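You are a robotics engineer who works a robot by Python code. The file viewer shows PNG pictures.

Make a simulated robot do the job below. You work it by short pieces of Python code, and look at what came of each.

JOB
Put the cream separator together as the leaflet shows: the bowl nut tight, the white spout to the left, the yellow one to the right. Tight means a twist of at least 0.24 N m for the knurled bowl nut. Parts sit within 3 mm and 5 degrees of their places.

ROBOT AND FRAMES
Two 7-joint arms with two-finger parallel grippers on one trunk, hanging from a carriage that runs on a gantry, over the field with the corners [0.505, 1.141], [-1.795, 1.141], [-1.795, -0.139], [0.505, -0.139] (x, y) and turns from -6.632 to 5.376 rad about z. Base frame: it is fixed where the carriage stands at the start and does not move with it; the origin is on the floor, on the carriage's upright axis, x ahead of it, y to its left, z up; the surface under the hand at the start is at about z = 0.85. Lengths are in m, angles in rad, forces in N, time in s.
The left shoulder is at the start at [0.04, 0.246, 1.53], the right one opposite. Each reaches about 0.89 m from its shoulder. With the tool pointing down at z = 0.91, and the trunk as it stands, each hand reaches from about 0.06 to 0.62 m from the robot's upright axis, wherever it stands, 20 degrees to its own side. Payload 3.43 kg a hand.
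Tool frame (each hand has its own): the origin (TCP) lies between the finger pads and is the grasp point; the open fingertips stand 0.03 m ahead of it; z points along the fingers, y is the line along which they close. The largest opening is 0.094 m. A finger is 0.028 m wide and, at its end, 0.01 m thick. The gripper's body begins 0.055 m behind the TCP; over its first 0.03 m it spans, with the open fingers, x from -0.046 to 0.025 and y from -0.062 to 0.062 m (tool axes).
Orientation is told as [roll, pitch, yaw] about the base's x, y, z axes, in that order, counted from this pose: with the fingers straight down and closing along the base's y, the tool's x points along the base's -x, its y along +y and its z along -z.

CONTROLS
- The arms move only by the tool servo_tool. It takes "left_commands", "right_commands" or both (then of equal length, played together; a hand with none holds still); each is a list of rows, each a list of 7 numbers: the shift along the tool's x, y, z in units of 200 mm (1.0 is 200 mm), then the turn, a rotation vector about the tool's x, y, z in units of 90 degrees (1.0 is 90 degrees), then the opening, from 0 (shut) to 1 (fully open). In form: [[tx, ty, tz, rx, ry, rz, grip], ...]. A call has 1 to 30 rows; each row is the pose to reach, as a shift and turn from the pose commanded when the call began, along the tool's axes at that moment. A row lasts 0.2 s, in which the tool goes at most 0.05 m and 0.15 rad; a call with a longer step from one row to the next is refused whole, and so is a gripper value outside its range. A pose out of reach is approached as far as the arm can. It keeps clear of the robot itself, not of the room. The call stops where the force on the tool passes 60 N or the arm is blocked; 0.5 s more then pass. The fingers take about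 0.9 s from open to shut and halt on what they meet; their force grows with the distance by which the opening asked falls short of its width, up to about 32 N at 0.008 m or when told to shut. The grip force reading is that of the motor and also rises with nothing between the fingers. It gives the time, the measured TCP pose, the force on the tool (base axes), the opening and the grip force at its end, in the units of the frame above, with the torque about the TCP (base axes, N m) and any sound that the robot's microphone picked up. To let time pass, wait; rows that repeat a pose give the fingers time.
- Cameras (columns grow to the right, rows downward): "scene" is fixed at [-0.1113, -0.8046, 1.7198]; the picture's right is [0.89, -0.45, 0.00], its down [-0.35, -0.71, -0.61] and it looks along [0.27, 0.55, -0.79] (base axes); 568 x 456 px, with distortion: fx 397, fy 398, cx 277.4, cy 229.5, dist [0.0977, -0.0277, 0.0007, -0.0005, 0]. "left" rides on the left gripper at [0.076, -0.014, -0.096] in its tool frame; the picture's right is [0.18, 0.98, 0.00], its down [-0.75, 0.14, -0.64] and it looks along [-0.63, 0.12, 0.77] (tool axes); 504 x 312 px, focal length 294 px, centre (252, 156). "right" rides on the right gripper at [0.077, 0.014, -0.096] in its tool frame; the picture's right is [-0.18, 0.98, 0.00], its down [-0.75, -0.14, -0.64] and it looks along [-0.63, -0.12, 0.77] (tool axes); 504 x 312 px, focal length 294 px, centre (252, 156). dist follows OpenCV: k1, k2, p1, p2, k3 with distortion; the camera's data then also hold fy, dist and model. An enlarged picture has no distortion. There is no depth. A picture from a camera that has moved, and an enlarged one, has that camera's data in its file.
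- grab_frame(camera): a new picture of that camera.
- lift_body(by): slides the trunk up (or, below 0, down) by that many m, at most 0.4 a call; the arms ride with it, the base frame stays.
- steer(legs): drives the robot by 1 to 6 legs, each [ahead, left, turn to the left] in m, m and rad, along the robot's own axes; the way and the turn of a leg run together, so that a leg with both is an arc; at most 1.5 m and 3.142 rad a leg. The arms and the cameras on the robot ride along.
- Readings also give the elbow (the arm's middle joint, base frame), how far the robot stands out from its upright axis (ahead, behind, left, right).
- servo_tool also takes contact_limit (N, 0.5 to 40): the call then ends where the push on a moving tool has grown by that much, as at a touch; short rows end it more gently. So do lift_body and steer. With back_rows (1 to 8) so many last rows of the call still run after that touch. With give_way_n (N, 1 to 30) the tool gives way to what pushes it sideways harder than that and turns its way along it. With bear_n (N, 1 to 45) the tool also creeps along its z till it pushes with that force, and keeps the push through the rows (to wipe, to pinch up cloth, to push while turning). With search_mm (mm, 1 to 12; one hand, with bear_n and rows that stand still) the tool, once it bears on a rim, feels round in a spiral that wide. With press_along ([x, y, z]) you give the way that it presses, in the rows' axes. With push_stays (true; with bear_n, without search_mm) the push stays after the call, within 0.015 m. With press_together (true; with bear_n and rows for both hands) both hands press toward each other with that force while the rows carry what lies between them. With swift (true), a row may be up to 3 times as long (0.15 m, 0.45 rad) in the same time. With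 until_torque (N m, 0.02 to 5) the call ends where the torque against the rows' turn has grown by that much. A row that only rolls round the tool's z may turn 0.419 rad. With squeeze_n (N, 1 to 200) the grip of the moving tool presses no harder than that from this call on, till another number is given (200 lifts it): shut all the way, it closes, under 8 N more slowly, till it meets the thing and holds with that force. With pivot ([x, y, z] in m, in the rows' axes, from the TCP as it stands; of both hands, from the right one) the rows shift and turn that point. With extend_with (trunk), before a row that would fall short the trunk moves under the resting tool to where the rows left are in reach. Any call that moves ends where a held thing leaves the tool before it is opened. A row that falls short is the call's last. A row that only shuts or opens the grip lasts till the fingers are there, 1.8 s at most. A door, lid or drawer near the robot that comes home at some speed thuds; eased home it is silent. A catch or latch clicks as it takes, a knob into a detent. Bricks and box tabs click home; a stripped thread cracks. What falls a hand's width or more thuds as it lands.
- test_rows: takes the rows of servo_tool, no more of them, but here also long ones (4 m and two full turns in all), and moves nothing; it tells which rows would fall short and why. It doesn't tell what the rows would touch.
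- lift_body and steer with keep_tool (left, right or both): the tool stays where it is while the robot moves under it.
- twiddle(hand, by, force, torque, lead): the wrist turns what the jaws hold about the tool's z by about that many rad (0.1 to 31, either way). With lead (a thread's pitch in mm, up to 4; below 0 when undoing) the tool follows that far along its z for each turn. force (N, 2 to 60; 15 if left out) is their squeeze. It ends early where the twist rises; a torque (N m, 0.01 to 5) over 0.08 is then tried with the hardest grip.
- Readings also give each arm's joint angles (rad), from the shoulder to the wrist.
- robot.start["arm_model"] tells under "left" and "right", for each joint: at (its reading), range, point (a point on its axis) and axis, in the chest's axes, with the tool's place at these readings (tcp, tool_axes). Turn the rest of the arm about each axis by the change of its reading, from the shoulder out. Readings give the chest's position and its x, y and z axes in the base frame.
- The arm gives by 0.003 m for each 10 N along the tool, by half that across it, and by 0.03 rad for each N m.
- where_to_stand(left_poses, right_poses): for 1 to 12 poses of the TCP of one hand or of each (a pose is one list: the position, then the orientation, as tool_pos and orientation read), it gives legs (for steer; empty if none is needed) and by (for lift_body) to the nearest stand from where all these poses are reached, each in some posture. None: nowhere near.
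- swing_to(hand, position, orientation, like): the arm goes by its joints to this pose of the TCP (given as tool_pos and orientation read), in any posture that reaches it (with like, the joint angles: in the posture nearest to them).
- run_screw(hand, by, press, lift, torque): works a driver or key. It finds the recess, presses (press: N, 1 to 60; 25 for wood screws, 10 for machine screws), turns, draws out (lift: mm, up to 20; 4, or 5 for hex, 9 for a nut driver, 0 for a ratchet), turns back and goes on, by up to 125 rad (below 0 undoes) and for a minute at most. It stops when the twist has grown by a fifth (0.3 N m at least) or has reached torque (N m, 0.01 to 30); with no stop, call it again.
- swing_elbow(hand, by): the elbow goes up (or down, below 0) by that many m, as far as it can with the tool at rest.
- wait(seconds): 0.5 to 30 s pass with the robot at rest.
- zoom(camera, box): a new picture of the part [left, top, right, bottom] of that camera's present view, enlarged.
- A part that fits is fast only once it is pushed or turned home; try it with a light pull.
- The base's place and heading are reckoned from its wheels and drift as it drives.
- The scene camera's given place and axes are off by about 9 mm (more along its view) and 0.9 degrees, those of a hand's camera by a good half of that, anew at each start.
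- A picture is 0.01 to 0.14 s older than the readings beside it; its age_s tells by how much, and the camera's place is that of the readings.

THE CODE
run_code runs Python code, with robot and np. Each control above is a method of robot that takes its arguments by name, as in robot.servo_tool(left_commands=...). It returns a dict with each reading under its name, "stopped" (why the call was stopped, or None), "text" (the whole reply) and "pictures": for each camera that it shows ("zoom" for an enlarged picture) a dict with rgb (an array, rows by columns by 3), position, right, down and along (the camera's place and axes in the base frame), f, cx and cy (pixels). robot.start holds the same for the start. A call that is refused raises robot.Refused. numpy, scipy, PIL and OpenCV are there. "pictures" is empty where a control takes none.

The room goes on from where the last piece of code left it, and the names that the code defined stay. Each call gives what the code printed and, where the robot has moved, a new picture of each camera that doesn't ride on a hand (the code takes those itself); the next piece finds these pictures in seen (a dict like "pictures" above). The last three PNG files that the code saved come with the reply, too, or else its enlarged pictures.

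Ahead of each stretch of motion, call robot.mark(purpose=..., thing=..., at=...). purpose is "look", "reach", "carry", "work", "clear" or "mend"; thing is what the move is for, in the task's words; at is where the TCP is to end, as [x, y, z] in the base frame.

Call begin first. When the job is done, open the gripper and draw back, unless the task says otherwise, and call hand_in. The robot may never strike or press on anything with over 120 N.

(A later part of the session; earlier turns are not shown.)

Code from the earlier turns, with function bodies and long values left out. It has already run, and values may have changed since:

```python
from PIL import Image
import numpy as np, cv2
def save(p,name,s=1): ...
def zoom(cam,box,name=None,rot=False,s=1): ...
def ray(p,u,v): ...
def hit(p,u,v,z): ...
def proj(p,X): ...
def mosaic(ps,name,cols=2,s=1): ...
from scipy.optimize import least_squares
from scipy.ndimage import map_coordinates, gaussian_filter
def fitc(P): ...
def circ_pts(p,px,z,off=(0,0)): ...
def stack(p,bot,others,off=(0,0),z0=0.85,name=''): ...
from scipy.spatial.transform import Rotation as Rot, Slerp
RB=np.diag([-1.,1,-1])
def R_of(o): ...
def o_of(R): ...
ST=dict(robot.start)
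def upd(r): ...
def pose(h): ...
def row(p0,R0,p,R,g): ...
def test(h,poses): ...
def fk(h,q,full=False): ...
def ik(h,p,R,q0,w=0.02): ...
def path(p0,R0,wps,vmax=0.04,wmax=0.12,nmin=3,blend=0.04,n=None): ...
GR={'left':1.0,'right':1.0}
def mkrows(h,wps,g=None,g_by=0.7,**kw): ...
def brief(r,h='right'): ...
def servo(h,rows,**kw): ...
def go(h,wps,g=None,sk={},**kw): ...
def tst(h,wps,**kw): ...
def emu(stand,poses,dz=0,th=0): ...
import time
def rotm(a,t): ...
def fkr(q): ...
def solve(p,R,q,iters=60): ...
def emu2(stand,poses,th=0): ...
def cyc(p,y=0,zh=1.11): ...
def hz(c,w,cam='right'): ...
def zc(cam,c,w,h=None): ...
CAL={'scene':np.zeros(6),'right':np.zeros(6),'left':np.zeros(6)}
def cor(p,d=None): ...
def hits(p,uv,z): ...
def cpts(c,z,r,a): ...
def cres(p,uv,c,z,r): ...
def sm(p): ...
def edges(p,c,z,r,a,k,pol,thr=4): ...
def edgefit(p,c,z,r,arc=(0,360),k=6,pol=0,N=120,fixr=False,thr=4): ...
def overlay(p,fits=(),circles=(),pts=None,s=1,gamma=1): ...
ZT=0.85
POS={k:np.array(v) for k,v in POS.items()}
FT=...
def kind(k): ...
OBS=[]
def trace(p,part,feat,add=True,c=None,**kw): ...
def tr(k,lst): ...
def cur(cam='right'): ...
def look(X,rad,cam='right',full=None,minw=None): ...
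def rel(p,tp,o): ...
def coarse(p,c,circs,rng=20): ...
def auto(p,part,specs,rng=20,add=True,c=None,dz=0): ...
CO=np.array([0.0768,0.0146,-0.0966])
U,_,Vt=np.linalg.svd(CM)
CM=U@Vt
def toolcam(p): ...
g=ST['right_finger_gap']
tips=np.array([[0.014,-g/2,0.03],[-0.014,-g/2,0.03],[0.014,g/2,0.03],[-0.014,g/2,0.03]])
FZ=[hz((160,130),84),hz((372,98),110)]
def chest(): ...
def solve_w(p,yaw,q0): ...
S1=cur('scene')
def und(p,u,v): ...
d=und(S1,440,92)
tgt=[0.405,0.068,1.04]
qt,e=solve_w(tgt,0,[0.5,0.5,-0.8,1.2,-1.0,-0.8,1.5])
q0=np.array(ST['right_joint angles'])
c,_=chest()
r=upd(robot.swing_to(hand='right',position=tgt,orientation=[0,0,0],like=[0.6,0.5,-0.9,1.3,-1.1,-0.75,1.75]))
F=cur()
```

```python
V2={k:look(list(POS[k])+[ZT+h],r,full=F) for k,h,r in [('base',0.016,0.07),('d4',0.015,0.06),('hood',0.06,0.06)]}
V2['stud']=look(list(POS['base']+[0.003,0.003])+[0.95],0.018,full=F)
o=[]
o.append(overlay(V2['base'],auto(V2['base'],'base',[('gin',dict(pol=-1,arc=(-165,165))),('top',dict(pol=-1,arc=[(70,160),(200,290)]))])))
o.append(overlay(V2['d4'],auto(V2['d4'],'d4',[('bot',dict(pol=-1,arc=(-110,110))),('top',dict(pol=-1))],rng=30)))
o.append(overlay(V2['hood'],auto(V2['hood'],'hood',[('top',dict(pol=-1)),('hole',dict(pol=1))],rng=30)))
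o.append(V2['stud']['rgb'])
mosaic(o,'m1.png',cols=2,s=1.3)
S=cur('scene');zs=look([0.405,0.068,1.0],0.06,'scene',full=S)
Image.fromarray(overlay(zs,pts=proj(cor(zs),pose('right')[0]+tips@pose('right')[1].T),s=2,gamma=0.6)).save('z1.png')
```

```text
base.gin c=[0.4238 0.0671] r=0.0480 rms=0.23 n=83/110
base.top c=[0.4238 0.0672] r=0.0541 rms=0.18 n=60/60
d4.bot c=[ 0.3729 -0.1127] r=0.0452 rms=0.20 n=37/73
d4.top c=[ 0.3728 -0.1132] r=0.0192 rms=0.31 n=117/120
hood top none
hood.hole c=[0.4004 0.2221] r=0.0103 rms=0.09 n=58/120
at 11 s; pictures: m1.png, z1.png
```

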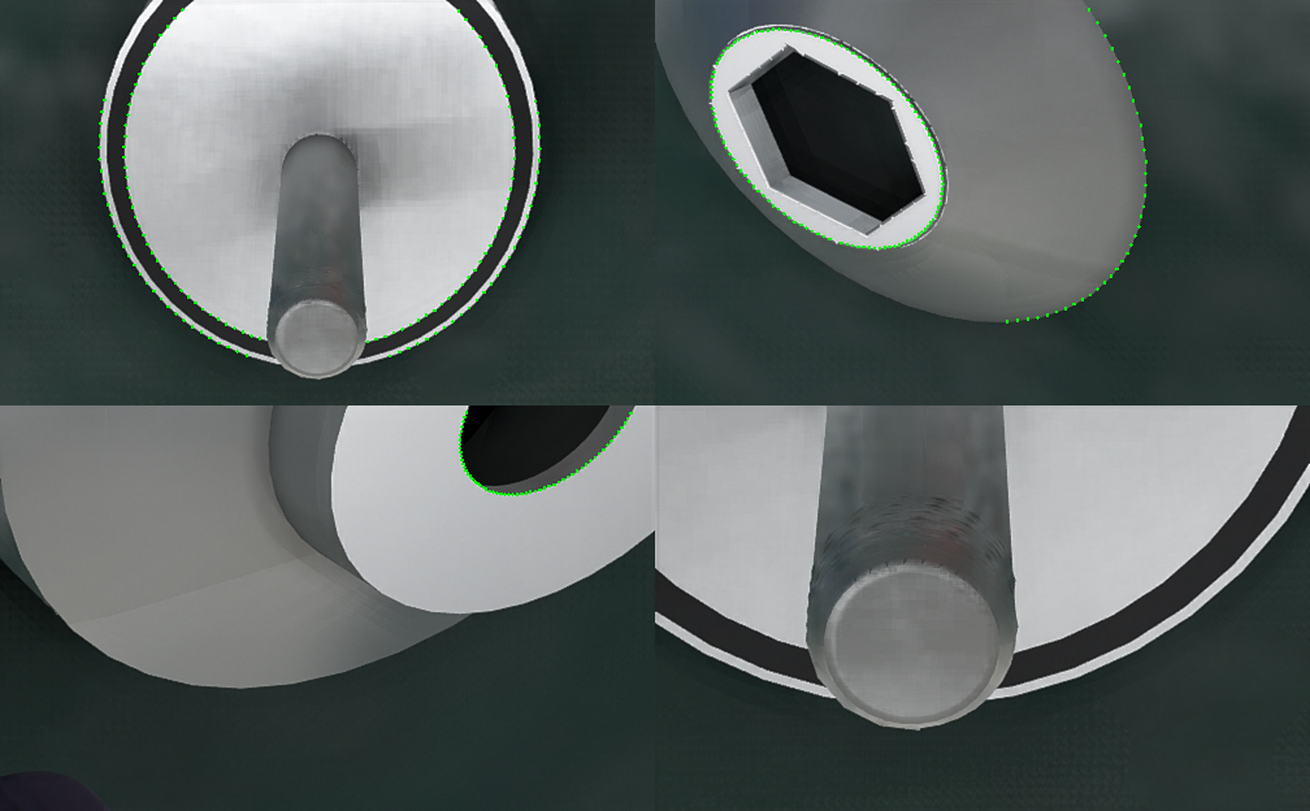

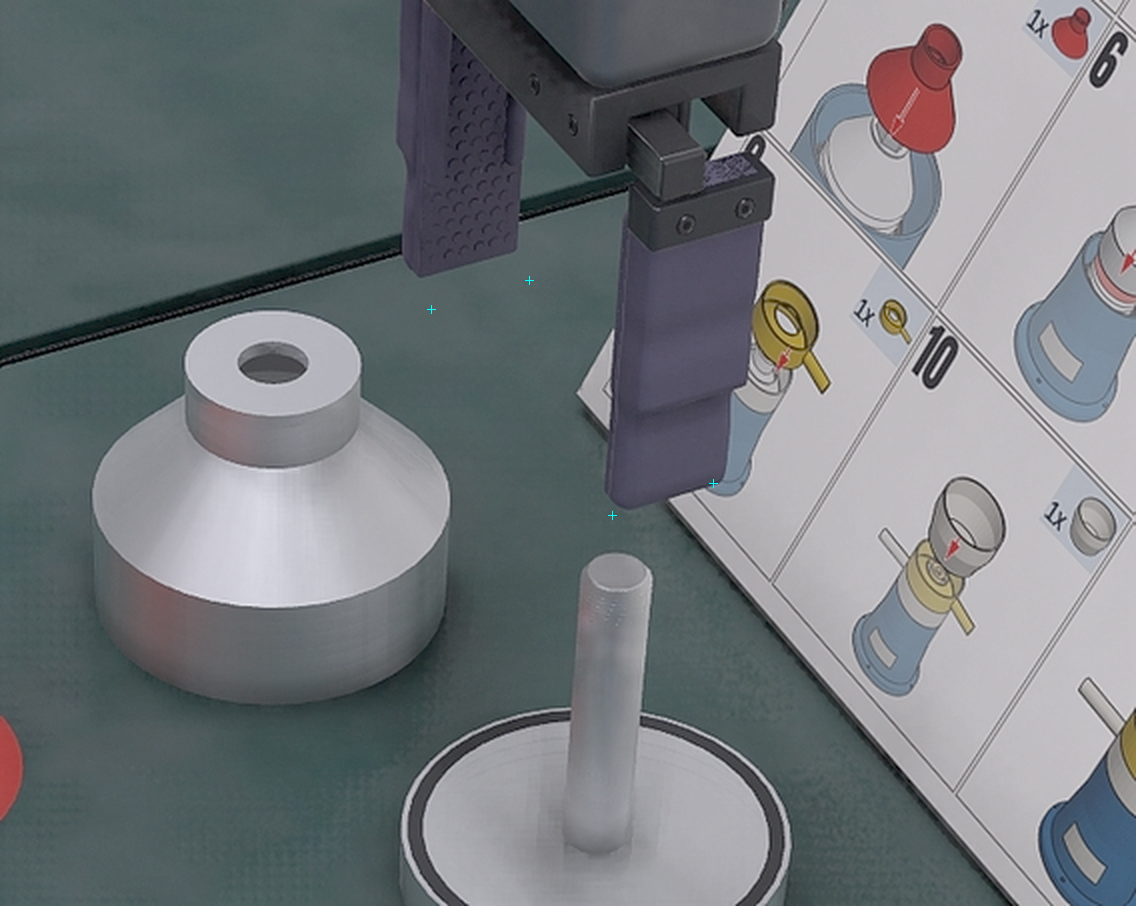

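```python
FG=dict(w=0.014,dl=0.002,zt=0.03)
PTS=[]   # fingertip corner observations: (picture, uv, sx, sy, gap, handpic)
def toolpose_from(p):
    M=np.c_[p['right'],p['down'],p['along']];U,_,Vt=np.linalg.svd(M);M=U@Vt
    R=M@CM.T;return p['position']-R@CO,R
g=0.0938
PTS+=[(FZ[0],(419/2,51/2),1,-1,g,None),(FZ[0],(667/2,603/2),-1,-1,g,None),(FZ[1],(470/2,(710-624)/2),1,1,g,None),(FZ[1],(433/2,(1213-624)/2),-1,1,g,None)]
PTS+=[(zs,(419/2,278/2),1,1,g,F),(zs,(518/2,250/2),-1,1,g,F),(zs,(606/2,494/2),1,-1,g,F)]
VC={}
ZPRI=[0.85,0.006]
def bundle(verbose=True):
    global ZT
    parts=sorted({o['part'] for o in OBS});feats=sorted({o['feat'] for o in OBS})
    views=sorted({o['p']['view'] for o in OBS if 'view' in o['p']})
    x0=[];idx={}
    def add(k,v): idx[k]=slice(len(x0),len(x0)+len(v));x0.extend(v)
    add('scene',CAL['scene']);add('right',CAL['right']);add('zt',[ZT]);add('fg',[FG['w'],FG['dl'],FG['zt']])
    for k in parts: add(k,POS[k])
    for k in feats: add(k,FT[k])
    for v in views: add(v,VC.get(v,np.zeros(6)))
    x0=np.array(x0,float)
    sub=[o['uv'][np.linspace(0,len(o['uv'])-1,min(24,len(o['uv']))).astype(int)] for o in OBS]
    def camof(p,x):
        if p['cam']=='scene': return cor(p,x[idx['scene']])
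        return cor(p,x[idx['right']]+x[idx[p['view']]])
    def res(x,split=False):
        out=[];cache={}
        for o,uv in zip(OBS,sub):
            k=id(o['p'])
            if k not in cache: cache[k]=camof(o['p'],x)
            pc=cache[k];h,r=x[idx[o['feat']]];c=x[idx[o['part']]];z=x[idx['zt']][0]+h
            e=cres(pc,uv,c,z,r)
            mm=np.linalg.norm(np.r_[c,z]-pc['position'])/pc['f']
            sig=np.hypot(0.6,0.00025/mm)
            out.append(e/sig)
        w,dl,zt=x[idx['fg']]
        for p,uv,sx,sy,g,hp in PTS:
            X=np.array([sx*w,sy*(g/2+dl),zt])
            if hp is None:
                pc=cor(toolcam(p),x[idx['right']]);mm=0.15/p['f']
            else:
                tp,R=toolpose_from(cor(hp,x[idx[hp['view']]]) if hp['view'] in idx else hp);X=tp+R@X;pc=camof(p,x);mm=1.1/p['f']
            out.append((proj(pc,X)[0]-uv)*mm/0.0004)
        pri=[x[idx['scene']]/[.006,.006,.009,.012,.012,.012],x[idx['right']]/[.004,.004,.005,.007,.007,.007],(x[idx['zt']]-ZPRI[0])/ZPRI[1],(x[idx['fg']]-[.014,.002,.03])/[.001,.002,.001]]
        for k in feats: pri.append([(x[idx[k]][0]-(0 if k.endswith('.bot') else FT[k][0]))/(0.0003 if k.endswith('.bot') else 0.01)])
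        for v in views: pri.append(x[idx[v]]/[.0005,.0005,.0005,.0012,.0012,.0012])
        return (out,pri) if split else np.concatenate(out+pri)
    s=least_squares(res,x0,x_scale=1e-3,loss='soft_l1',f_scale=2,max_nfev=15)
    x=s.x;sd=np.sqrt(np.diag(np.linalg.pinv(s.jac.T@s.jac)))
    CAL['scene']=x[idx['scene']];CAL['right']=x[idx['right']];ZT=x[idx['zt']][0]
    FG['w'],FG['dl'],FG['zt']=x[idx['fg']]
    for k in parts: POS[k]=x[idx[k]]
    for k in feats: FT[k]=list(x[idx[k]])
    for v in views: VC[v]=x[idx[v]]
    if verbose:
        for k in ['scene','right','zt','fg']+parts+feats+views: print(k,(x[idx[k]]*1000).round(1),'+-',(sd[idx[k]]*1000).round(1))
        out,_=res(x,True)
        print('worst',[(o['part'],o['feat'],o['p']['cam'],round(float(np.sqrt((e**2).mean())),1)) for o,e in zip(OBS,out) if np.sqrt((e**2).mean())>1.0])
        print('tips',[(e*0.4).round(1).tolist() for e in out[len(OBS):]])
t0=time.time();bundle();print(time.time()-t0)
```

```text
scene [-3.   2.3  1.4  1.8  4.  -3.3] +- [3.  2.4 5.3 1.  2.  2.5]
right [-4.8 -0.9  4.8  2.  -0.4 -3.9] +- [0.5 1.6 2.  1.4 2.4 2.5]
zt [850.5] +- [2.8]
fg [14.2  1.1 25.9] +- [0.2 0.4 2.4]
base [422.   68.3] +- [0.8 2. ]
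d1 [111.  255.1] +- [1.8 2.8]
d2 [120.7 109.6] +- [1.6 2.2]
d3 [  91.1 -151.7] +- [1.8 1.6]
d4 [ 373.  -108.9] +- [0.8 1.5]
dist [128.4 -35.6] +- [1.6 1.8]
hood [398.6 218.5] +- [1.  2.6]
house [ 249.4 -241.8] +- [1.3 1.5]
nut [262.7 -14.9] +- [4.5 9.4]
red [261.3 198.4] +- [1.2 2.5]
tank [ 576.9 -346.9] +- [1.6 1.9]
white [ 368.5 -443.9] +- [1.6 2. ]
yellow [ 141.6 -509.7] +- [3.  3.3]
base.gin [16.2 46.9] +- [0.4 0.2]
base.top [16.1 52.8] +- [0.4 0.3]
disc.bot [-0.8 44.6] +- [0.5 0.2]
disc.top [25.4 18.9] +- [0.5 0.1]
dist.bot [-0.1 43.7] +- [0.3 0.2]
dist.hole [58.9  9.9] +- [0.5 0.1]
hood.bot [-0.1 50.5] +- [0.3 0.3]
hood.hole [77.3  9.9] +- [0.5 0.1]
hood.top [77.2 24.4] +- [0.5 0.1]
house.out [126.1  66.9] +- [0.9 0.3]
house.wash [78.8 16. ] +- [0.7 0.1]
nut.hole [12.2  9.8] +- [10.   0.1]
red.bot [-0.1 44.7] +- [0.3 0.2]
red.top [40.5 19.4] +- [0.4 0.1]
tank.top [72.2 83.1] +- [0.7 0.4]
white.hole [26.7 36.8] +- [0.7 0.2]
white.top [33.9 66.9] +- [0.7 0.3]
yellow.hole [23.2 29. ] +- [7.1 0.3]
yellow.top [30.4 67.4] +- [7.  0.7]
8.2 [ 1.7  0.2 -2.3  0.1  1.7 -1.5] +- [1.3 0.5 1.4 1.  1.3 1. ]
11.4 [ 6.1 -1.5  0.1  1.5  0.1 -0.1] +- [2.  0.8 0.5 1.2 1.1 1. ]
worst []
tips [[1.3, 0.7], [1.5, 0.9], [0.2, 0.3], [0.3, 0.2], [-0.2, -0.1], [-0.1, -0.3], [-0.6, -1.8]]
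20.329124689102173
at 11 s; pictures: none, as the robot has not moved
```

```python
_ls=least_squares
def bundle(verbose=True,vs=1.0):
    global ZT
    parts=sorted({o['part'] for o in OBS});feats=sorted({o['feat'] for o in OBS})
    views=sorted({o['p']['view'] for o in OBS if 'view' in o['p']})
    x0=[];idx={}
    def add(k,v): idx[k]=slice(len(x0),len(x0)+len(v));x0.extend(v)
    add('scene',CAL['scene']);add('right',CAL['right']);add('zt',[ZT]);add('fg',[FG['w'],FG['dl'],FG['zt']])
    for k in parts: add(k,POS[k])
    for k in feats: add(k,FT[k])
    for v in views: add(v,VC.get(v,np.zeros(6)))
    x0=np.array(x0,float)
    sub=[o['uv'][np.linspace(0,len(o['uv'])-1,min(24,len(o['uv']))).astype(int)] for o in OBS]
    def camof(p,x):
        if p['cam']=='scene': return cor(p,x[idx['scene']])
        return cor(p,x[idx['right']]+x[idx[p['view']]])
    blocks=[]
    for o,uv in zip(OBS,sub):
        def f(x,o=o,uv=uv):
            pc=camof(o['p'],x);h,r=x[idx[o['feat']]];c=x[idx[o['part']]];z=x[idx['zt']][0]+h
            mm=np.linalg.norm(np.r_[c,z]-pc['position'])/pc['f']
            return cres(pc,uv,c,z,r)/np.hypot(0.6,0.00025/mm)
        blocks.append((f,[o['p']['cam'],'zt',o['feat'],o['part']]+([o['p']['view']] if o['p']['cam']!='scene' else [])))
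    for p,uv,sx,sy,g,hp in PTS:
        def f(x,p=p,uv=uv,sx=sx,sy=sy,g=g,hp=hp):
            w,dl,zt=x[idx['fg']];X=np.array([sx*w,sy*(g/2+dl),zt])
            if hp is None: pc=cor(toolcam(p),x[idx['right']]);mm=0.15/p['f']
            else:
                tp,R=toolpose_from(cor(hp,x[idx[hp['view']]]) if hp['view'] in idx else hp);X=tp+R@X;pc=camof(p,x);mm=1.1/p['f']*0.7
            return (proj(pc,X)[0]-uv)*mm/0.0004
        blocks.append((f,['fg']+(['right'] if hp is None else ['scene']+([hp['view']] if hp['view'] in idx else []))))
    mu=x0.copy();sg=np.full(len(x0),0.05)
    def pr(k,m,s): mu[idx[k]]=m;sg[idx[k]]=s
    pr('scene',0,[.006,.006,.009,.012,.012,.012]);pr('right',0,[.004,.004,.005,.007,.007,.007]);pr('zt',*ZPRI);pr('fg',[.014,.002,.03],[.001,.002,.0015])
    for k in feats:
        if k.endswith('.bot'): pr(k,[0.0005,FT[k][1]],[0.0004,0.01])
        else: pr(k,FT[k],[0.01,0.01])
    for v in views: pr(v,0,vs*np.array([.0005,.0005,.0005,.0012,.0012,.0012]))
    x=x0.copy()
    for it in range(5):
        A=np.diag(1/sg**2);b=(mu-x)/sg**2;outs=[]
        for f,ks in blocks:
            e=f(x);ii=np.concatenate([np.arange(len(x))[idx[k]] for k in ks]);J=np.zeros((len(e),len(ii)))
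            for n,i in enumerate(ii):
                y=x.copy();y[i]+=1e-6;J[:,n]=(f(y)-e)/1e-6
            w=1/(1+(e/3)**2) if it>1 else np.ones(len(e))
            A[np.ix_(ii,ii)]+=J.T@(w[:,None]*J);b[ii]-=J.T@(w*e);outs.append(e)
        dx=np.linalg.solve(A,b);x+=dx
        if it>1 and np.abs(dx).max()<3e-5:break
    sd=np.sqrt(np.diag(np.linalg.inv(A)))
    CAL['scene']=x[idx['scene']];CAL['right']=x[idx['right']];ZT=x[idx['zt']][0]
    FG['w'],FG['dl'],FG['zt']=x[idx['fg']]
    for k in parts: POS[k]=x[idx[k]]
    for k in feats: FT[k]=list(x[idx[k]])
    for v in views: VC[v]=x[idx[v]]
    if verbose:
        for k in ['scene','right','zt','fg']+parts+(feats if verbose>1 else [])+views: print(k,(x[idx[k]]*1000).round(1),'+-',(sd[idx[k]]*1000).round(1))
        print('worst',[(o['part'],o['feat'],o['p']['cam'],round(float(np.sqrt((e**2).mean())),1)) for o,e in zip(OBS,outs) if np.sqrt((e**2).mean())>1.0])
        print('tips',[(e*0.4).round(1).tolist() for e in outs[len(OBS):]])
t0=time.time();bundle(2);print(time.time()-t0)
```

```text
scene [-0.8  2.2 14.7  1.2  7.  -9.8] +- [2.  1.6 2.4 1.  1.4 1.9]
right [ -3.3  -2.8   8.2  -0.3  -3.8 -10.5] +- [0.3 0.9 1.2 1.3 1.9 1.9]
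zt [851.1] +- [1.6]
fg [14.   1.2 28.8] +- [0.2 0.3 1.4]
base [421.9  61.6] +- [0.6 0.6]
d1 [113.9 241.5] +- [0.9 1.1]
d2 [124.1  99. ] +- [0.7 0.9]
d3 [  95.9 -157.6] +- [0.8 0.9]
d4 [ 374.1 -113.4] +- [0.6 0.5]
dist [132.4 -42.6] +- [0.7 0.9]
hood [398.  209.4] +- [0.7 0.8]
house [ 252.4 -244.4] +- [0.7 0.7]
nut [265.2 -20.9] +- [4.4 9. ]
red [262.5 188.2] +- [0.8 1. ]
tank [ 575.3 -347.5] +- [1.1 0.9]
white [ 370.2 -444.1] +- [1.1 1. ]
yellow [ 147.5 -509. ] +- [2.5 2.7]
base.gin [16.8 46.2] +- [0.4 0.1]
base.top [16.6 52. ] +- [0.4 0.1]
disc.bot [ 0.5 44. ] +- [0.3 0.1]
disc.top [26.3 18.7] +- [0.3 0. ]
dist.bot [ 0.5 43.1] +- [0.4 0.1]
dist.hole [58.7  9.7] +- [0.4 0.1]
hood.bot [ 0.5 49.8] +- [0.3 0.2]
hood.hole [76.7  9.7] +- [0.4 0. ]
hood.top [76.7 24. ] +- [0.4 0.1]
house.out [125.3  66.1] +- [0.5 0.2]
house.wash [78.5 15.8] +- [0.5 0.1]
nut.hole [12.2  9.7] +- [9.8 0.1]
red.bot [ 0.5 44. ] +- [0.4 0.1]
red.top [40.5 19.1] +- [0.4 0.1]
tank.top [74.9 82.1] +- [0.5 0.2]
white.hole [29.8 36.3] +- [0.5 0.1]
white.top [36.9 66.1] +- [0.5 0.2]
yellow.hole [23.2 28.6] +- [7.1 0.3]
yellow.top [30.4 66.6] +- [7.  0.6]
8.2 [ 0.2  0.3 -0.3 -1.1  0.7 -0.5] +- [0.5 0.4 0.5 1.  1.  0.9]
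11.4 [-0.2 -0.3  0.2  1.1 -0.7  0.5] +- [0.5 0.4 0.5 1.  1.  0.9]
worst []
tips [[-0.2, 0.1], [0.1, 0.2], [0.0, 0.0], [0.1, -0.2], [-0.0, 0.2], [0.1, 0.2], [0.0, -0.1]]
1.3498718738555908
at 11 s; pictures: none, as the robot has not moved
```

```python
def vcor(p):
    return cor(p,CAL['right']+VC.get(p.get('view'),0)) if p['cam']=='right' else cor(p)
def rect(p,c,z,half,res=0.0001):
    """top view of plane z about c: image right=+x, up=+y"""
    n=int(2*half/res);u=(np.arange(n)+0.5)*res-half
    X,Y=np.meshgrid(c[0]+u,c[1]-u)
    q=proj(vcor(p),np.c_[X.ravel(),Y.ravel(),np.full(X.size,z)])-0.5
    return cv2.remap(p['rgb'].astype(np.uint8),q[:,0].reshape(n,n).astype(np.float32),q[:,1].reshape(n,n).astype(np.float32),cv2.INTER_CUBIC)
cb=POS['base'];zb=ZT+FT['base.gin'][0]
for nm,r in(('gin',FT['base.gin'][1]),('top',FT['base.top'][1])):
    A=[];E=[]
    for ang in(-90,-45,45,90):
        X=np.r_[cb+r*np.array([np.cos(np.radians(ang)),np.sin(np.radians(ang))]),zb]
        p=look(X,0.01,full=F)
        a=np.radians(np.arange(ang-24,ang+24,0.4))
        uv=edges(p,cb,zb,r,a,4,-1)
        P=hits(vcor(p),uv,zb)[:,:2]-cb;aa=np.arctan2(P[:,1],P[:,0]);rr=np.linalg.norm(P,axis=1)
        rr=rr-np.polyval(np.polyfit(aa,rr,2),aa);ok=np.abs(rr)<0.0003;A+=list(aa[ok]);E+=list(rr[ok])
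    A=np.array(A);E=np.array(E)
    sp=[(abs((E*np.exp(-1j*N*A)).mean())*2e3,N,np.degrees(-np.angle((E*np.exp(-1j*N*A)).mean())/N)) for N in range(12,80,4)]
    print(nm,np.round(sorted(sp)[::-1][:3],3))
pg=look(list(POS['house'])+[ZT+0.085],0.02,'scene',full=S,minw=40)
mosaic([rect(pg,POS['house'],ZT+h,0.02,0.00008) for h in(0.0785,0.087,0.0925)]+[rect(V2['stud'],cb,ZT+0.0995,0.012,0.000048)],'m1.png',cols=2)
```

```text
gin [[ 4.700e-02  4.000e+01  3.962e+00]
 [ 1.200e-02  4.400e+01 -4.013e+00]
 [ 1.000e-02  3.600e+01  3.578e+00]]
top [[5.500e-02 4.000e+01 3.922e+00]
 [9.000e-03 4.400e+01 3.462e+00]
 [7.000e-03 3.600e+01 4.421e+00]]
at 11 s; pictures: m1.png
```

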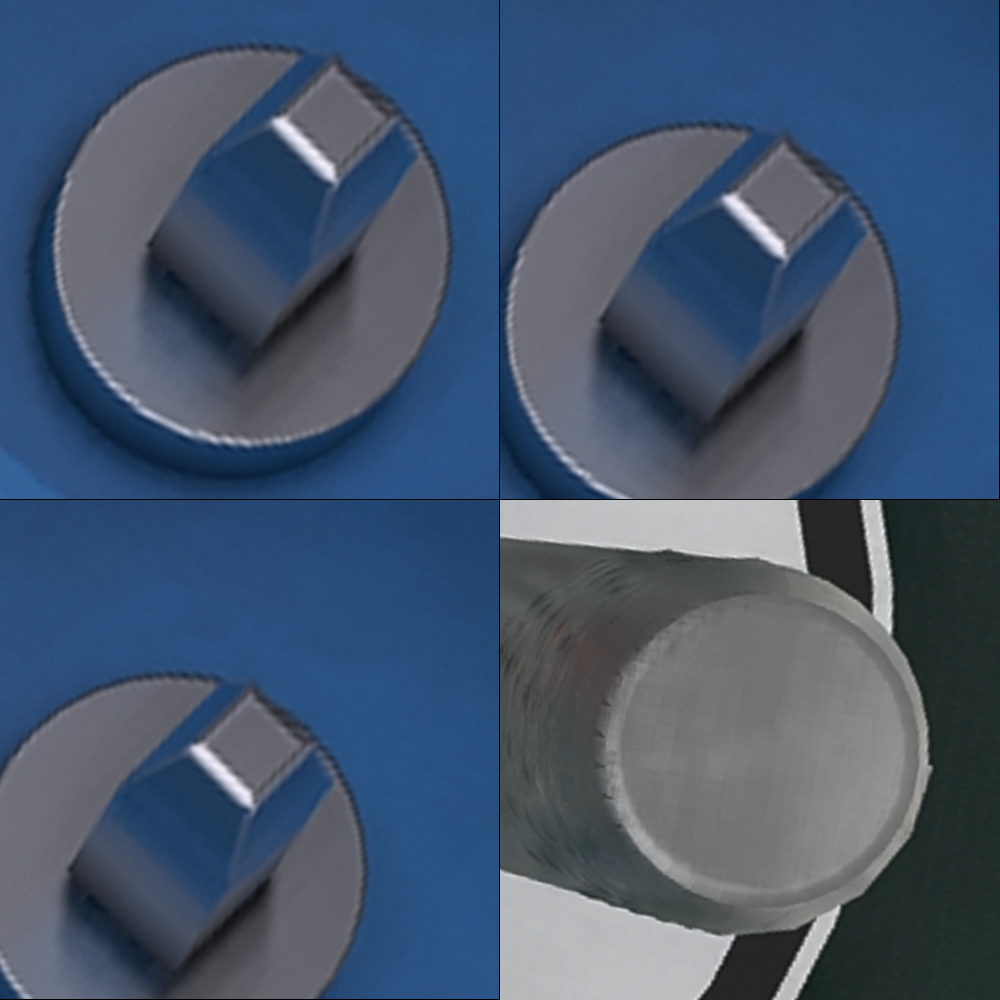

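```python
tp,R=toolpose_from(F);print('cam-derived',tp.round(4),o_of(R).round(4))
CMD={'right':(np.array(tgt,float),R_of([0,0,0]))}
def pose_cmd(h):
    return CMD[h] if CMD.get(h) is not None else pose(h)
def mkrows(h,wps,g=None,g_by=0.7,**kw):
    p0,R0=pose_cmd(h)
    W=[(w[0],R_of([0,0,w[1]]) if np.isscalar(w[1]) else w[1]) for w in wps]
    pts=path(p0,R0,W,**kw)
    g0=GR[h];g1=g0 if g is None else g
    return [row(p0,R0,p,R,g0+(g1-g0)*min(1,s/g_by)) for p,R,s in pts]
def servo(h,rows,**kw):
    p0,R0=pose_cmd(h)
    r=robot.servo_tool(**{h+'_commands':rows},**kw);upd(r);GR[h]=rows[-1][6];brief(r,h)
    l=np.array(rows[-1]);p=p0+R0@l[:3]*0.2;R=R0@Rot.from_rotvec(l[3:6]*np.pi/2).as_matrix()
    pm,Rm=pose(h)
    if r['stopped'] or any(k in kw for k in('bear_n','give_way_n')) or np.linalg.norm(pm-p)>0.004:
        CMD[h]=None
    else: CMD[h]=(p,R)
    return r
def grip(h,g,n=1,**kw): return servo(h,[[0,0,0,0,0,0,g]]*n,**kw)
cb=POS['base']
wps=[([cb[0],cb[1],1.0],0),([cb[0],cb[1],0.945],0)]
print(tst('right',wps,vmax=0.025))
robot.mark(purpose='reach',thing='bowl base',at=[cb[0],cb[1],0.945])
go('right',wps,g=0.45,vmax=0.025)
F=cur();save(F,'R1.png',2)
tp,R=toolpose_from(F);print('cam-derived',tp.round(4),o_of(R).round(4),ST['right_joint angles'])
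```

```text
cam-derived [0.4058 0.0686 1.0412] [-0.0017  0.0004  0.0025]
(7, 'every row is in reach')
t 13.3 stop: None | right [0.4222, 0.0632, 0.9466] [0.001, 0.002, -0.002] F [0.8, -0.5, -0.6] M [0.0, 0.01, 0.0] gap 0.0418 gf 0.1
    ["right joints allow a turn about the tool's z of: [3.491, -5.585]"]
cam-derived [0.4217 0.0621 0.9461] [ 0.0011  0.002  -0.    ] [0.634, 0.4, -1.115, 0.874, -0.939, -0.588, 1.651]
at 13 s; pictures: scene, R1.png
```

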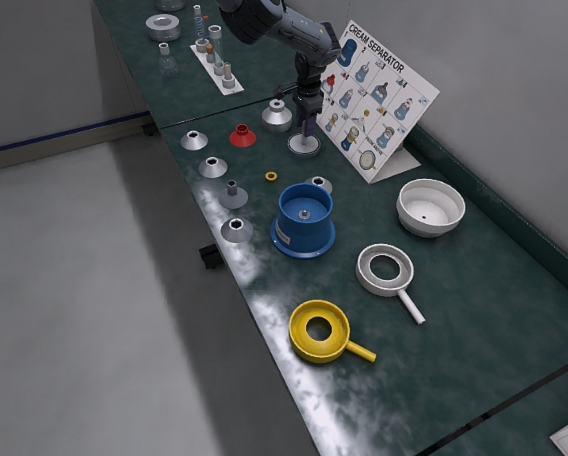

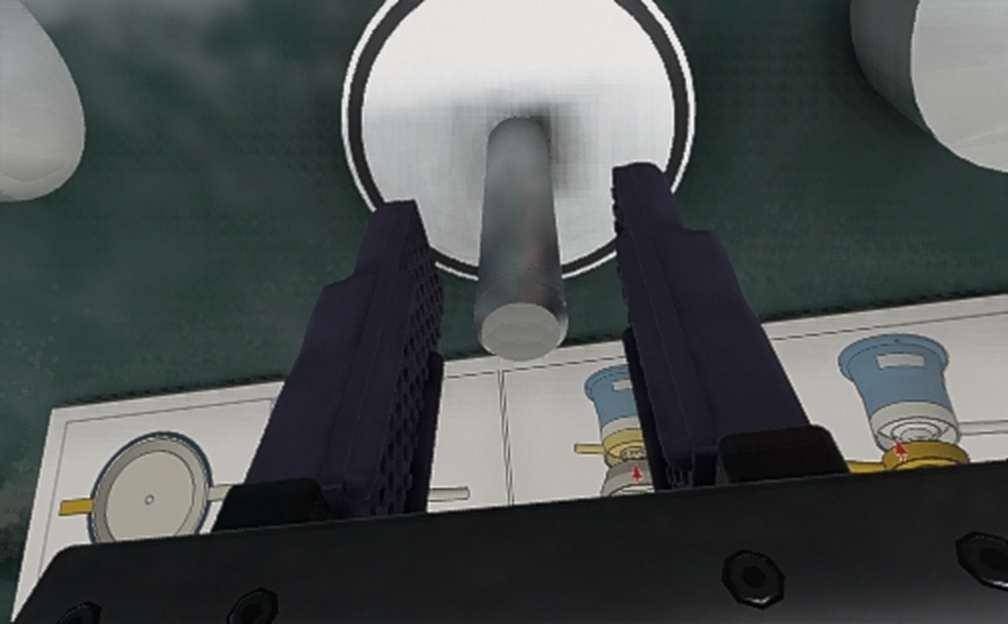

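```python
def tipsat(g): return np.array([[sx*FG['w'],sy*(g/2+FG['dl']),FG['zt']] for sy in(-1,1) for sx in(1,-1)])
V3=look(list(POS['base'])+[ZT+0.016],0.062,full=F)
fs=auto(V3,'base',[('gin',dict(pol=-1,arc=(-110,110))),('top',dict(pol=-1,arc=(60,110)))])
g=ST['right_finger_gap']
FZ2=[hz((205,118),84),hz((312,100),84)]
stz=look(list(POS['base'])+[0.948],0.012,full=F)
mosaic([overlay(p,pts=proj(cor(toolcam(p)),tipsat(g)),s=1.5,gamma=0.5) for p in FZ2]+[overlay(V3,fs,s=1.5),overlay(stz,s=1.5,gamma=0.8)],'m1.png',cols=2)
bundle()
```

```text
base.gin c=[0.4212 0.0616] r=0.0461 rms=0.15 n=48/73
base.top c=[0.4212 0.0615] r=0.0518 rms=0.19 n=16/16
scene [ -0.5   2.2  14.7   1.1   6.6 -10.1] +- [2.  1.5 2.2 0.9 1.3 1.8]
right [ -3.3  -2.8   8.2  -0.2  -3.5 -10.9] +- [0.3 0.9 1.2 1.3 1.8 1.8]
zt [851.] +- [1.5]
fg [14.   1.2 28.8] +- [0.2 0.3 1.4]
base [421.6  61.6] +- [0.5 0.4]
d1 [113.6 241.4] +- [0.8 1. ]
d2 [123.8  98.9] +- [0.6 0.8]
d3 [  95.8 -157.7] +- [0.7 0.8]
d4 [ 373.9 -113.4] +- [0.6 0.4]
dist [132.2 -42.7] +- [0.6 0.9]
hood [397.7 209.4] +- [0.6 0.6]
house [ 252.3 -244.4] +- [0.7 0.6]
nut [265. -21.] +- [4.4 9. ]
red [262.2 188.2] +- [0.7 0.9]
tank [ 575.2 -347.4] +- [1.1 0.8]
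white [ 370.2 -444.1] +- [1.1 0.8]
yellow [ 147.5 -509.1] +- [2.5 2.7]
8.2 [ 0.2  0.2 -0.3 -1.   0.7 -0.5] +- [0.4 0.4 0.5 1.  1.  0.9]
11.4 [-0.2 -0.5  0.1  1.3 -0.7  0.4] +- [0.4 0.4 0.3 1.  1.  0.9]
13.3 [ 0.   0.3  0.1 -0.3  0.   0. ] +- [0.4 0.4 0.4 1.1 1.1 1.2]
worst []
tips [[-0.2, 0.0], [0.1, 0.1], [0.1, 0.0], [0.1, -0.2], [-0.0, 0.2], [0.1, 0.2], [0.0, -0.1]]
at 13 s; pictures: m1.png
```

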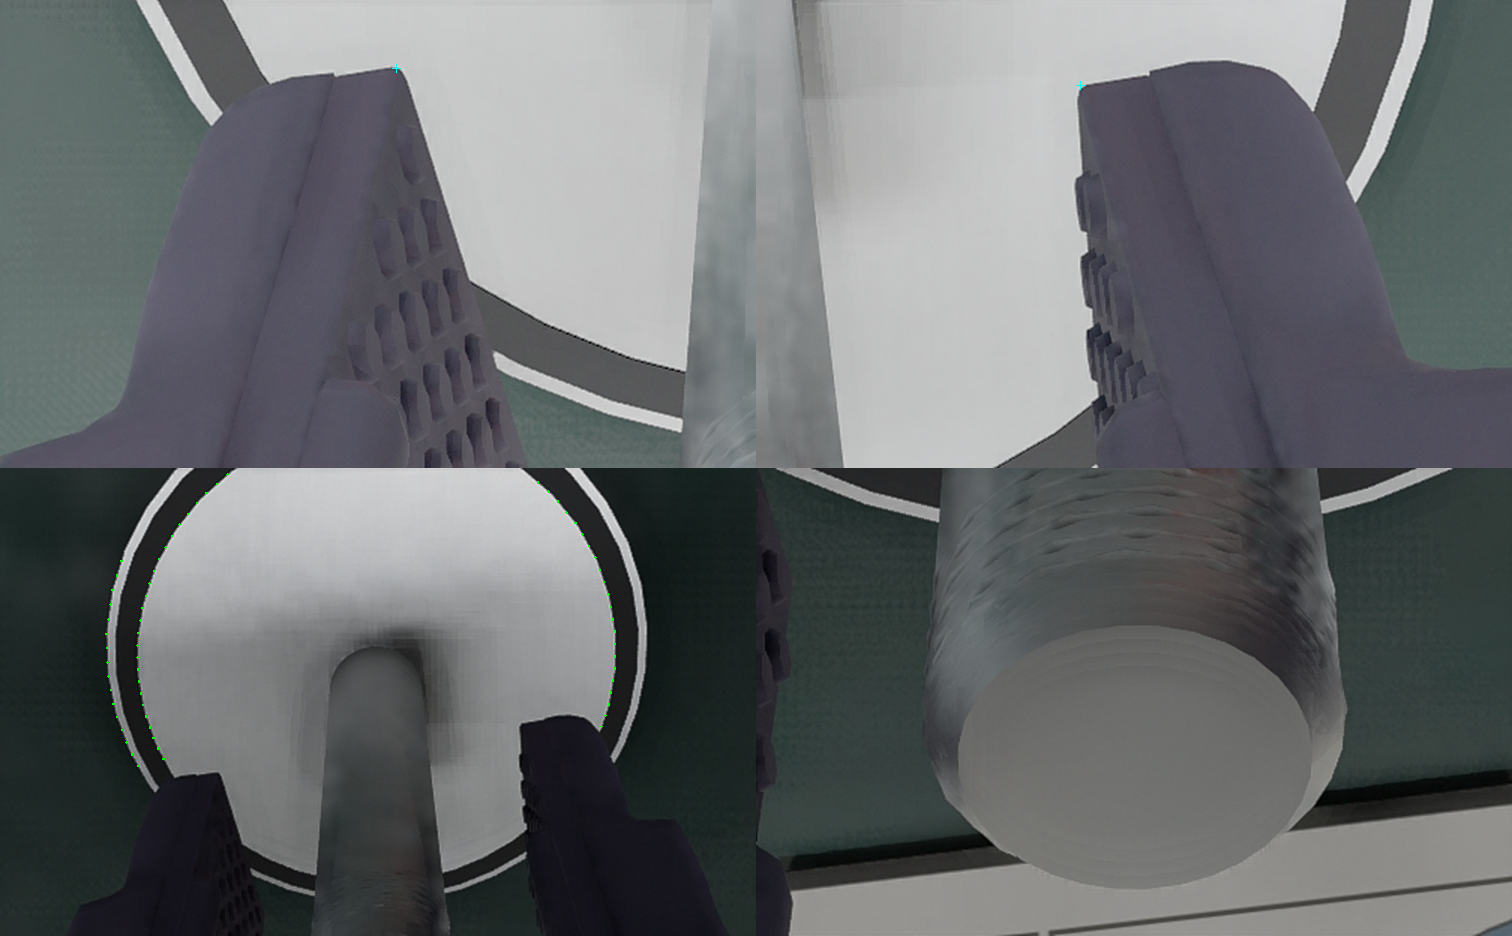

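```python
PTS+=[(FZ2[0],(400/1.5,67/1.5),1,-1,g,None),(FZ2[1],((1079-756)/1.5,86/1.5),1,1,g,None)]
FT['base.stop']=[0.0995,0.0072]
for h in (0.097,0.0985,0.0995,0.101):
    f=edgefit(stz,POS['base'],ZT+h,0.0073,arc=(-180,180),k=14,pol=0,thr=2)
    print(h,f['c'].round(4),round(f['r'],4),f['rms'],f['n'])
st2=look([POS['base'][0]-0.004,POS['base'][1],0.941],0.011,full=F)
def unwrap(p,c,r,a0,a1,z0,z1,n=1000,m=500):
    A,Zz=np.meshgrid(np.radians(np.linspace(a0,a1,n)),np.linspace(z1,z0,m))
    q=proj(vcor(p),np.c_[c[0]+r*np.cos(A.ravel()),c[1]+r*np.sin(A.ravel()),Zz.ravel()])-0.5
    return cv2.remap(p['rgb'].astype(np.uint8),q[:,0].reshape(m,n).astype(np.float32),q[:,1].reshape(m,n).astype(np.float32),cv2.INTER_CUBIC)
u=unwrap(st2,POS['base'],0.0088,110,235,0.93,0.952,1000,660).astype(float).mean(2)
u=u-gaussian_filter(u,25);u=np.clip(128+u*7,0,255).astype(np.uint8)
Image.fromarray(u).save('z1.png')
```

```text
0.097 [0.4217 0.0616] 0.0072 0.5406153793861878 24
0.0985 [0.4232 0.0614] 0.0077 0.2444788470827342 110
0.0995 [0.4223 0.0615] 0.0076 0.24449387165337236 110
0.101 [0.421  0.0617] 0.0074 0.24451242015727698 110
at 13 s; pictures: z1.png
```

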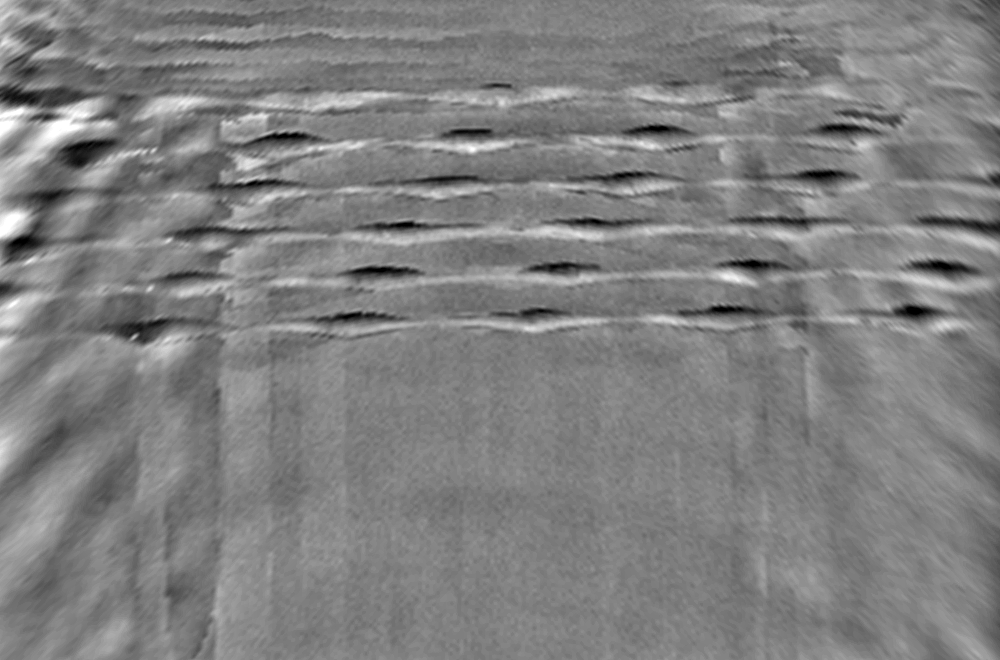

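```python
robot.mark(purpose='reach',thing='bowl base',at=[cb[0],cb[1],0.945])
grip('right',0.0)
F=cur()
def held_fit(part,specs,zguess,c=(0,0),rad=0.06,rng=15,full=None):
    """part axis in the tool frame from the hand camera (features' radii known -> depth). z measured along tool z"""
    full=full or cur()
    tp,R=toolpose_from(full)
    X=tp+R@np.array([c[0],c[1],zguess])
    p=look(X,rad,full=full)
    # work in an upright frame fixed to the tool
    q=dict(p);q['position']=RB@CO;q['right'],q['down'],q['along']=(RB@CM).T
    h0=FT[kind(part)+'.'+specs[0][0]][0]
    cs=[(-zguess+FT[kind(part)+'.'+f][0]-h0,FT[kind(part)+'.'+f][1],kw.get('arc',(0,360)),kw.get('pol',0)) for f,kw in specs]
    c0=coarse(q,[-c[0],c[1]],cs,rng)
    fs=[edgefit(q,c0,z,r,arc=arc,pol=pol,k=4) for z,r,arc,pol in cs]
    qc=cor(q)
    s=least_squares(lambda x:np.concatenate([cres(qc,f['uv'],x[:2],cc[0]+x[2],cc[1]) for f,cc in zip(fs,cs) if f]),np.r_[c0,0],x_scale=1e-3,loss='soft_l1')
    out=np.array([-s.x[0],s.x[1],zguess-s.x[2]])
    print('held',part,'tool xyz',(out*1000).round(2),'rms',np.sqrt((s.fun**2).mean()).round(2),[ (f['n'],f['N'],(f['c']*[-1000,1000]).round(1).tolist(),round(f['r']*1000,2)) for f in fs if f])
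    return out,overlay(q,fs)
bspec=[('gin',dict(pol=-1,arc=(-105,105)))]
hb,ovl=held_fit('base',bspec,0.0785,full=F)
H=POS['house'].tolist()
wps=[([cb[0],cb[1],1.0],0),([0.33,-0.10,1.09],0),(H+[1.09],0)]
print(tst('right',wps,vmax=0.035))
```

```text
t 14.4 stop: None | right [0.4223, 0.0635, 0.9464] [0.0, 0.002, -0.002] F [0.5, 0.4, 0.5] M [-0.1, -0.08, 0.08] gap 0.0177 gf 32.0
    ["right joints allow a turn about the tool's z of: [3.491, -5.585]"]
held base tool xyz [ 0.35  0.09 78.18] rms 0.2 [(48, 70, [0.2, 0.1], np.float64(46.25))]
(16, 'every row is in reach')
at 14 s; pictures: scene, 190_zoom.png
```

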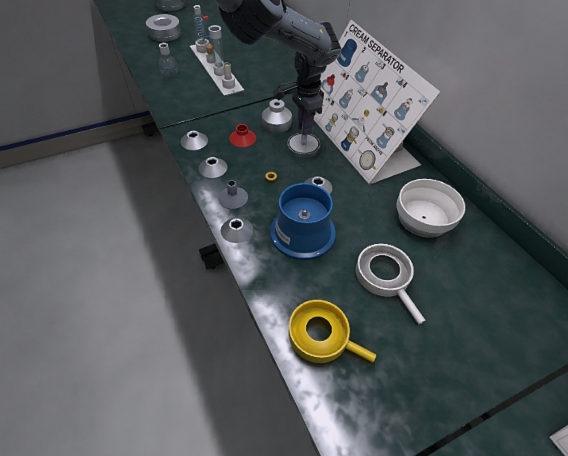

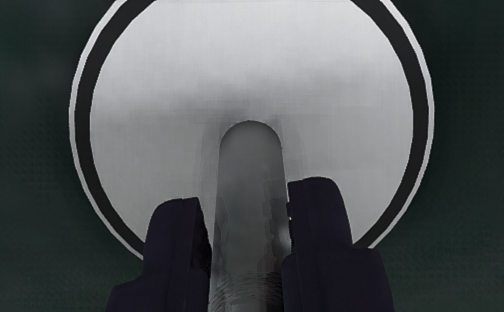

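```python
wps=[([cb[0],cb[1],1.0],0),([0.33,-0.10,1.092],0.06),(H+[1.088],0.105)]
robot.mark(purpose='carry',thing='bowl base',at=H+[1.025])
go('right',wps,vmax=0.035)
F=cur();save(F,'R1.png',2);print(ST['right_joint angles'])
hb,ovl=held_fit('base',bspec,0.0782,full=F)
S=cur('scene');zs=look(H+[0.99],0.085,'scene',full=S);save(zs,'z1.png',2)
```

```text
t 18.0 stop: None | right [0.2502, -0.2442, 1.0888] [-0.001, 0.001, 0.107] F [0.0, 0.6, -3.0] M [0.01, -0.02, 0.0] gap 0.0177 gf 31.8
    ["right joints allow a turn about the tool's z of: [1.396, -4.538]"]
[0.208, 1.415, -0.92, 1.663, -0.874, -0.211, 1.573]
held base tool xyz [ 0.34  0.1  78.19] rms 0.2 [(48, 70, [0.3, 0.1], np.float64(46.17))]
at 18 s; pictures: scene, R1.png, z1.png
```

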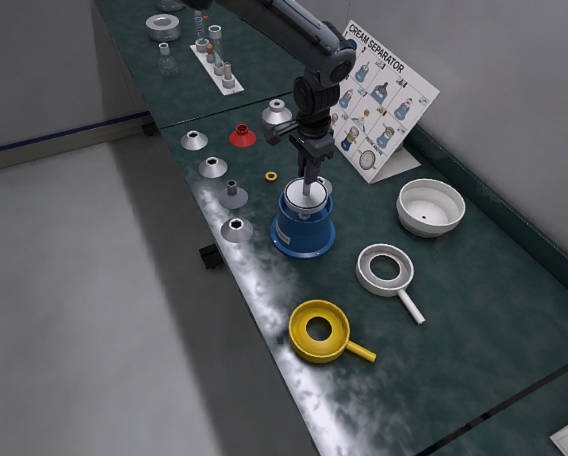

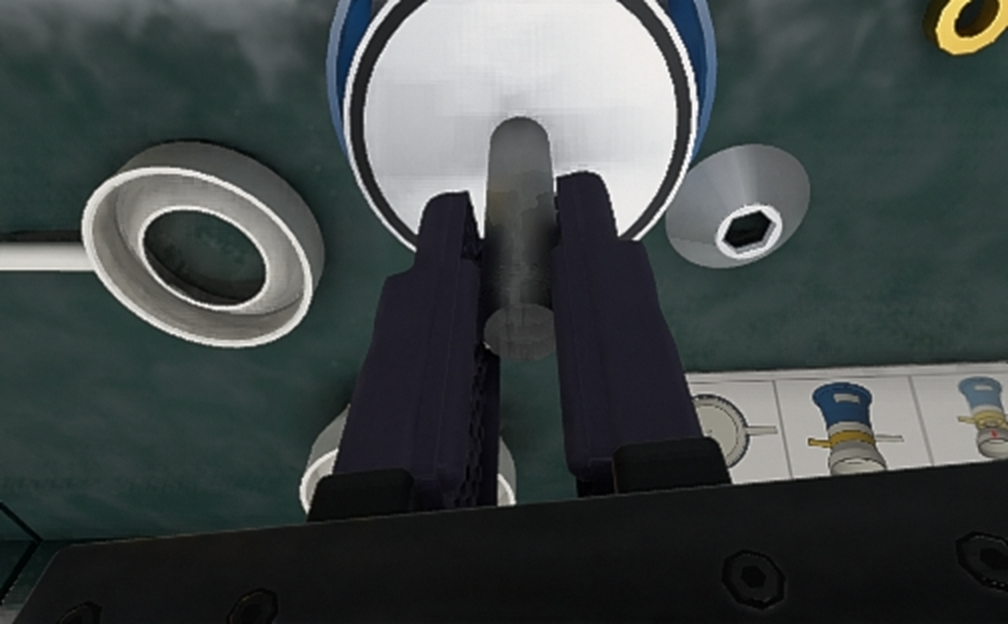

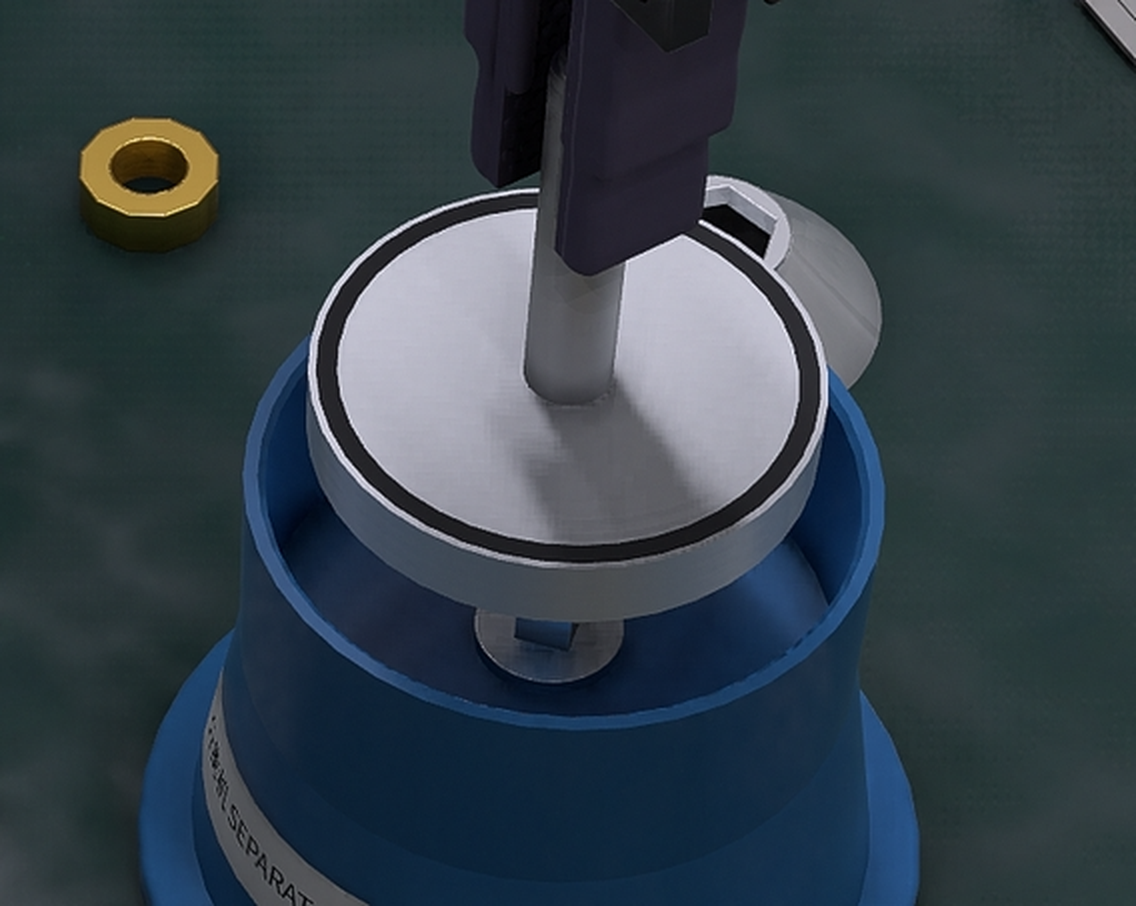

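```python
o=[]
p=look(list(POS['white'])+[ZT+0.03],0.08,full=F);o.append(overlay(p,auto(p,'white',[('top',dict(pol=-1)),('hole',dict(pol=1))],rng=10)))
p=look(list(POS['d4'])+[ZT+0.01],0.055,full=F);o.append(overlay(p,auto(p,'d4',[('bot',dict(pol=-1,arc=(-110,20))),('top',dict(pol=-1))],rng=10)))
p=look(list(POS['nut'])+[ZT+0.012],0.03,full=F);o.append(overlay(p,auto(p,'nut',[('hole',dict(pol=1))],rng=25)))
p=look(H+[ZT+0.125],0.07,full=F);o.append(overlay(p,auto(p,'house',[('out',dict(pol=-1,arc=[(65,115),(245,295)]))],rng=8)))
mosaic(o,'m1.png',cols=2)
bundle()
def scene_circle(p,c,z,r,**kw):
    c=coarse(p,c,[(z,r,kw.get('arc',(0,360)),kw.get('pol',0))],8)
    return edgefit(p,c,z,r,k=3,**kw)
def where_held(t,full):
    M=vcor(dict(full));
    v=VC.get(full['view'],np.zeros(6));tp,R=toolpose_from(cor(full,v));return tp+R@t
X=where_held(hb,F);print('base top by hand',X.round(4),'house',POS['house'].round(4))
f=scene_circle(zs,X[:2],X[2],FT['base.gin'][1],pol=-1,arc=(-130,130));print('by scene',f['c'].round(4),round(f['r'],4),f['rms'],f['n'])
print('tool',toolpose_from(F)[0].round(4),CMD['right'][0])
```

```text
white.top c=[ 0.3692 -0.4433] r=0.0660 rms=0.17 n=120/120
white.hole c=[ 0.3692 -0.4433] r=0.0363 rms=0.11 n=120/120
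d4.bot c=[ 0.3728 -0.1134] r=0.0439 rms=0.17 n=43/43
d4.top c=[ 0.3727 -0.1134] r=0.0186 rms=0.27 n=119/120
nut.hole c=[ 0.2642 -0.0209] r=0.0096 rms=0.48 n=79/120
house.out c=[ 0.2516 -0.2441] r=0.0658 rms=0.37 n=29/32
scene [-1.1  2.3 14.8  1.2  7.  -9.5] +- [1.4 1.3 1.9 0.8 1.1 1.4]
right [ -3.3  -2.8   8.2  -0.4  -3.9 -10.2] +- [0.2 0.9 1.1 1.1 1.4 1.4]
zt [850.9] +- [1.5]
fg [14.   1.2 28.8] +- [0.2 0.2 1.4]
base [421.6  61.6] +- [0.5 0.4]
d1 [113.7 241.7] +- [0.7 0.8]
d2 [123.9  99.2] +- [0.6 0.6]
d3 [  95.7 -157.4] +- [0.6 0.6]
d4 [ 373.7 -113.3] +- [0.5 0.3]
dist [132.1 -42.4] +- [0.5 0.7]
hood [397.8 209.4] +- [0.6 0.6]
house [ 252.1 -244.3] +- [0.5 0.4]
nut [265.4 -19.7] +- [0.5 0.8]
red [262.3 188.3] +- [0.6 0.8]
tank [ 574.9 -347.5] +- [0.8 0.6]
white [ 369.8 -444. ] +- [0.8 0.6]
yellow [ 147.1 -508.9] +- [2.3 2.6]
8.2 [ 0.2  0.  -0.3 -0.7  0.7 -0.6] +- [0.4 0.4 0.4 0.9 0.8 0.7]
11.4 [-0.2 -0.6  0.2  1.4 -0.6  0.4] +- [0.4 0.3 0.3 1.  0.9 0.8]
13.3 [ 0.   0.2  0.2 -0.2  0.   0. ] +- [0.4 0.4 0.4 1.1 1.1 1.2]
18.0 [-0.1  0.4 -0.2 -0.5 -0.2  0.3] +- [0.4 0.4 0.3 0.9 0.8 0.8]
worst []
tips [[-0.1, 0.1], [0.2, 0.2], [0.0, 0.0], [0.1, -0.2], [-0.0, 0.2], [0.1, 0.2], [-0.0, -0.2], [-0.1, 0.1], [0.1, -0.0]]
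base top by hand [ 0.2499 -0.2448  1.0106] house [ 0.2521 -0.2443]
by scene [ 0.2499 -0.2452] 0.0462 0.12337658789364664 86
tool [ 0.25   -0.2449  1.0884] [ 0.25226326 -0.24441431  1.088     ]
at 18 s; pictures: m1.png
```

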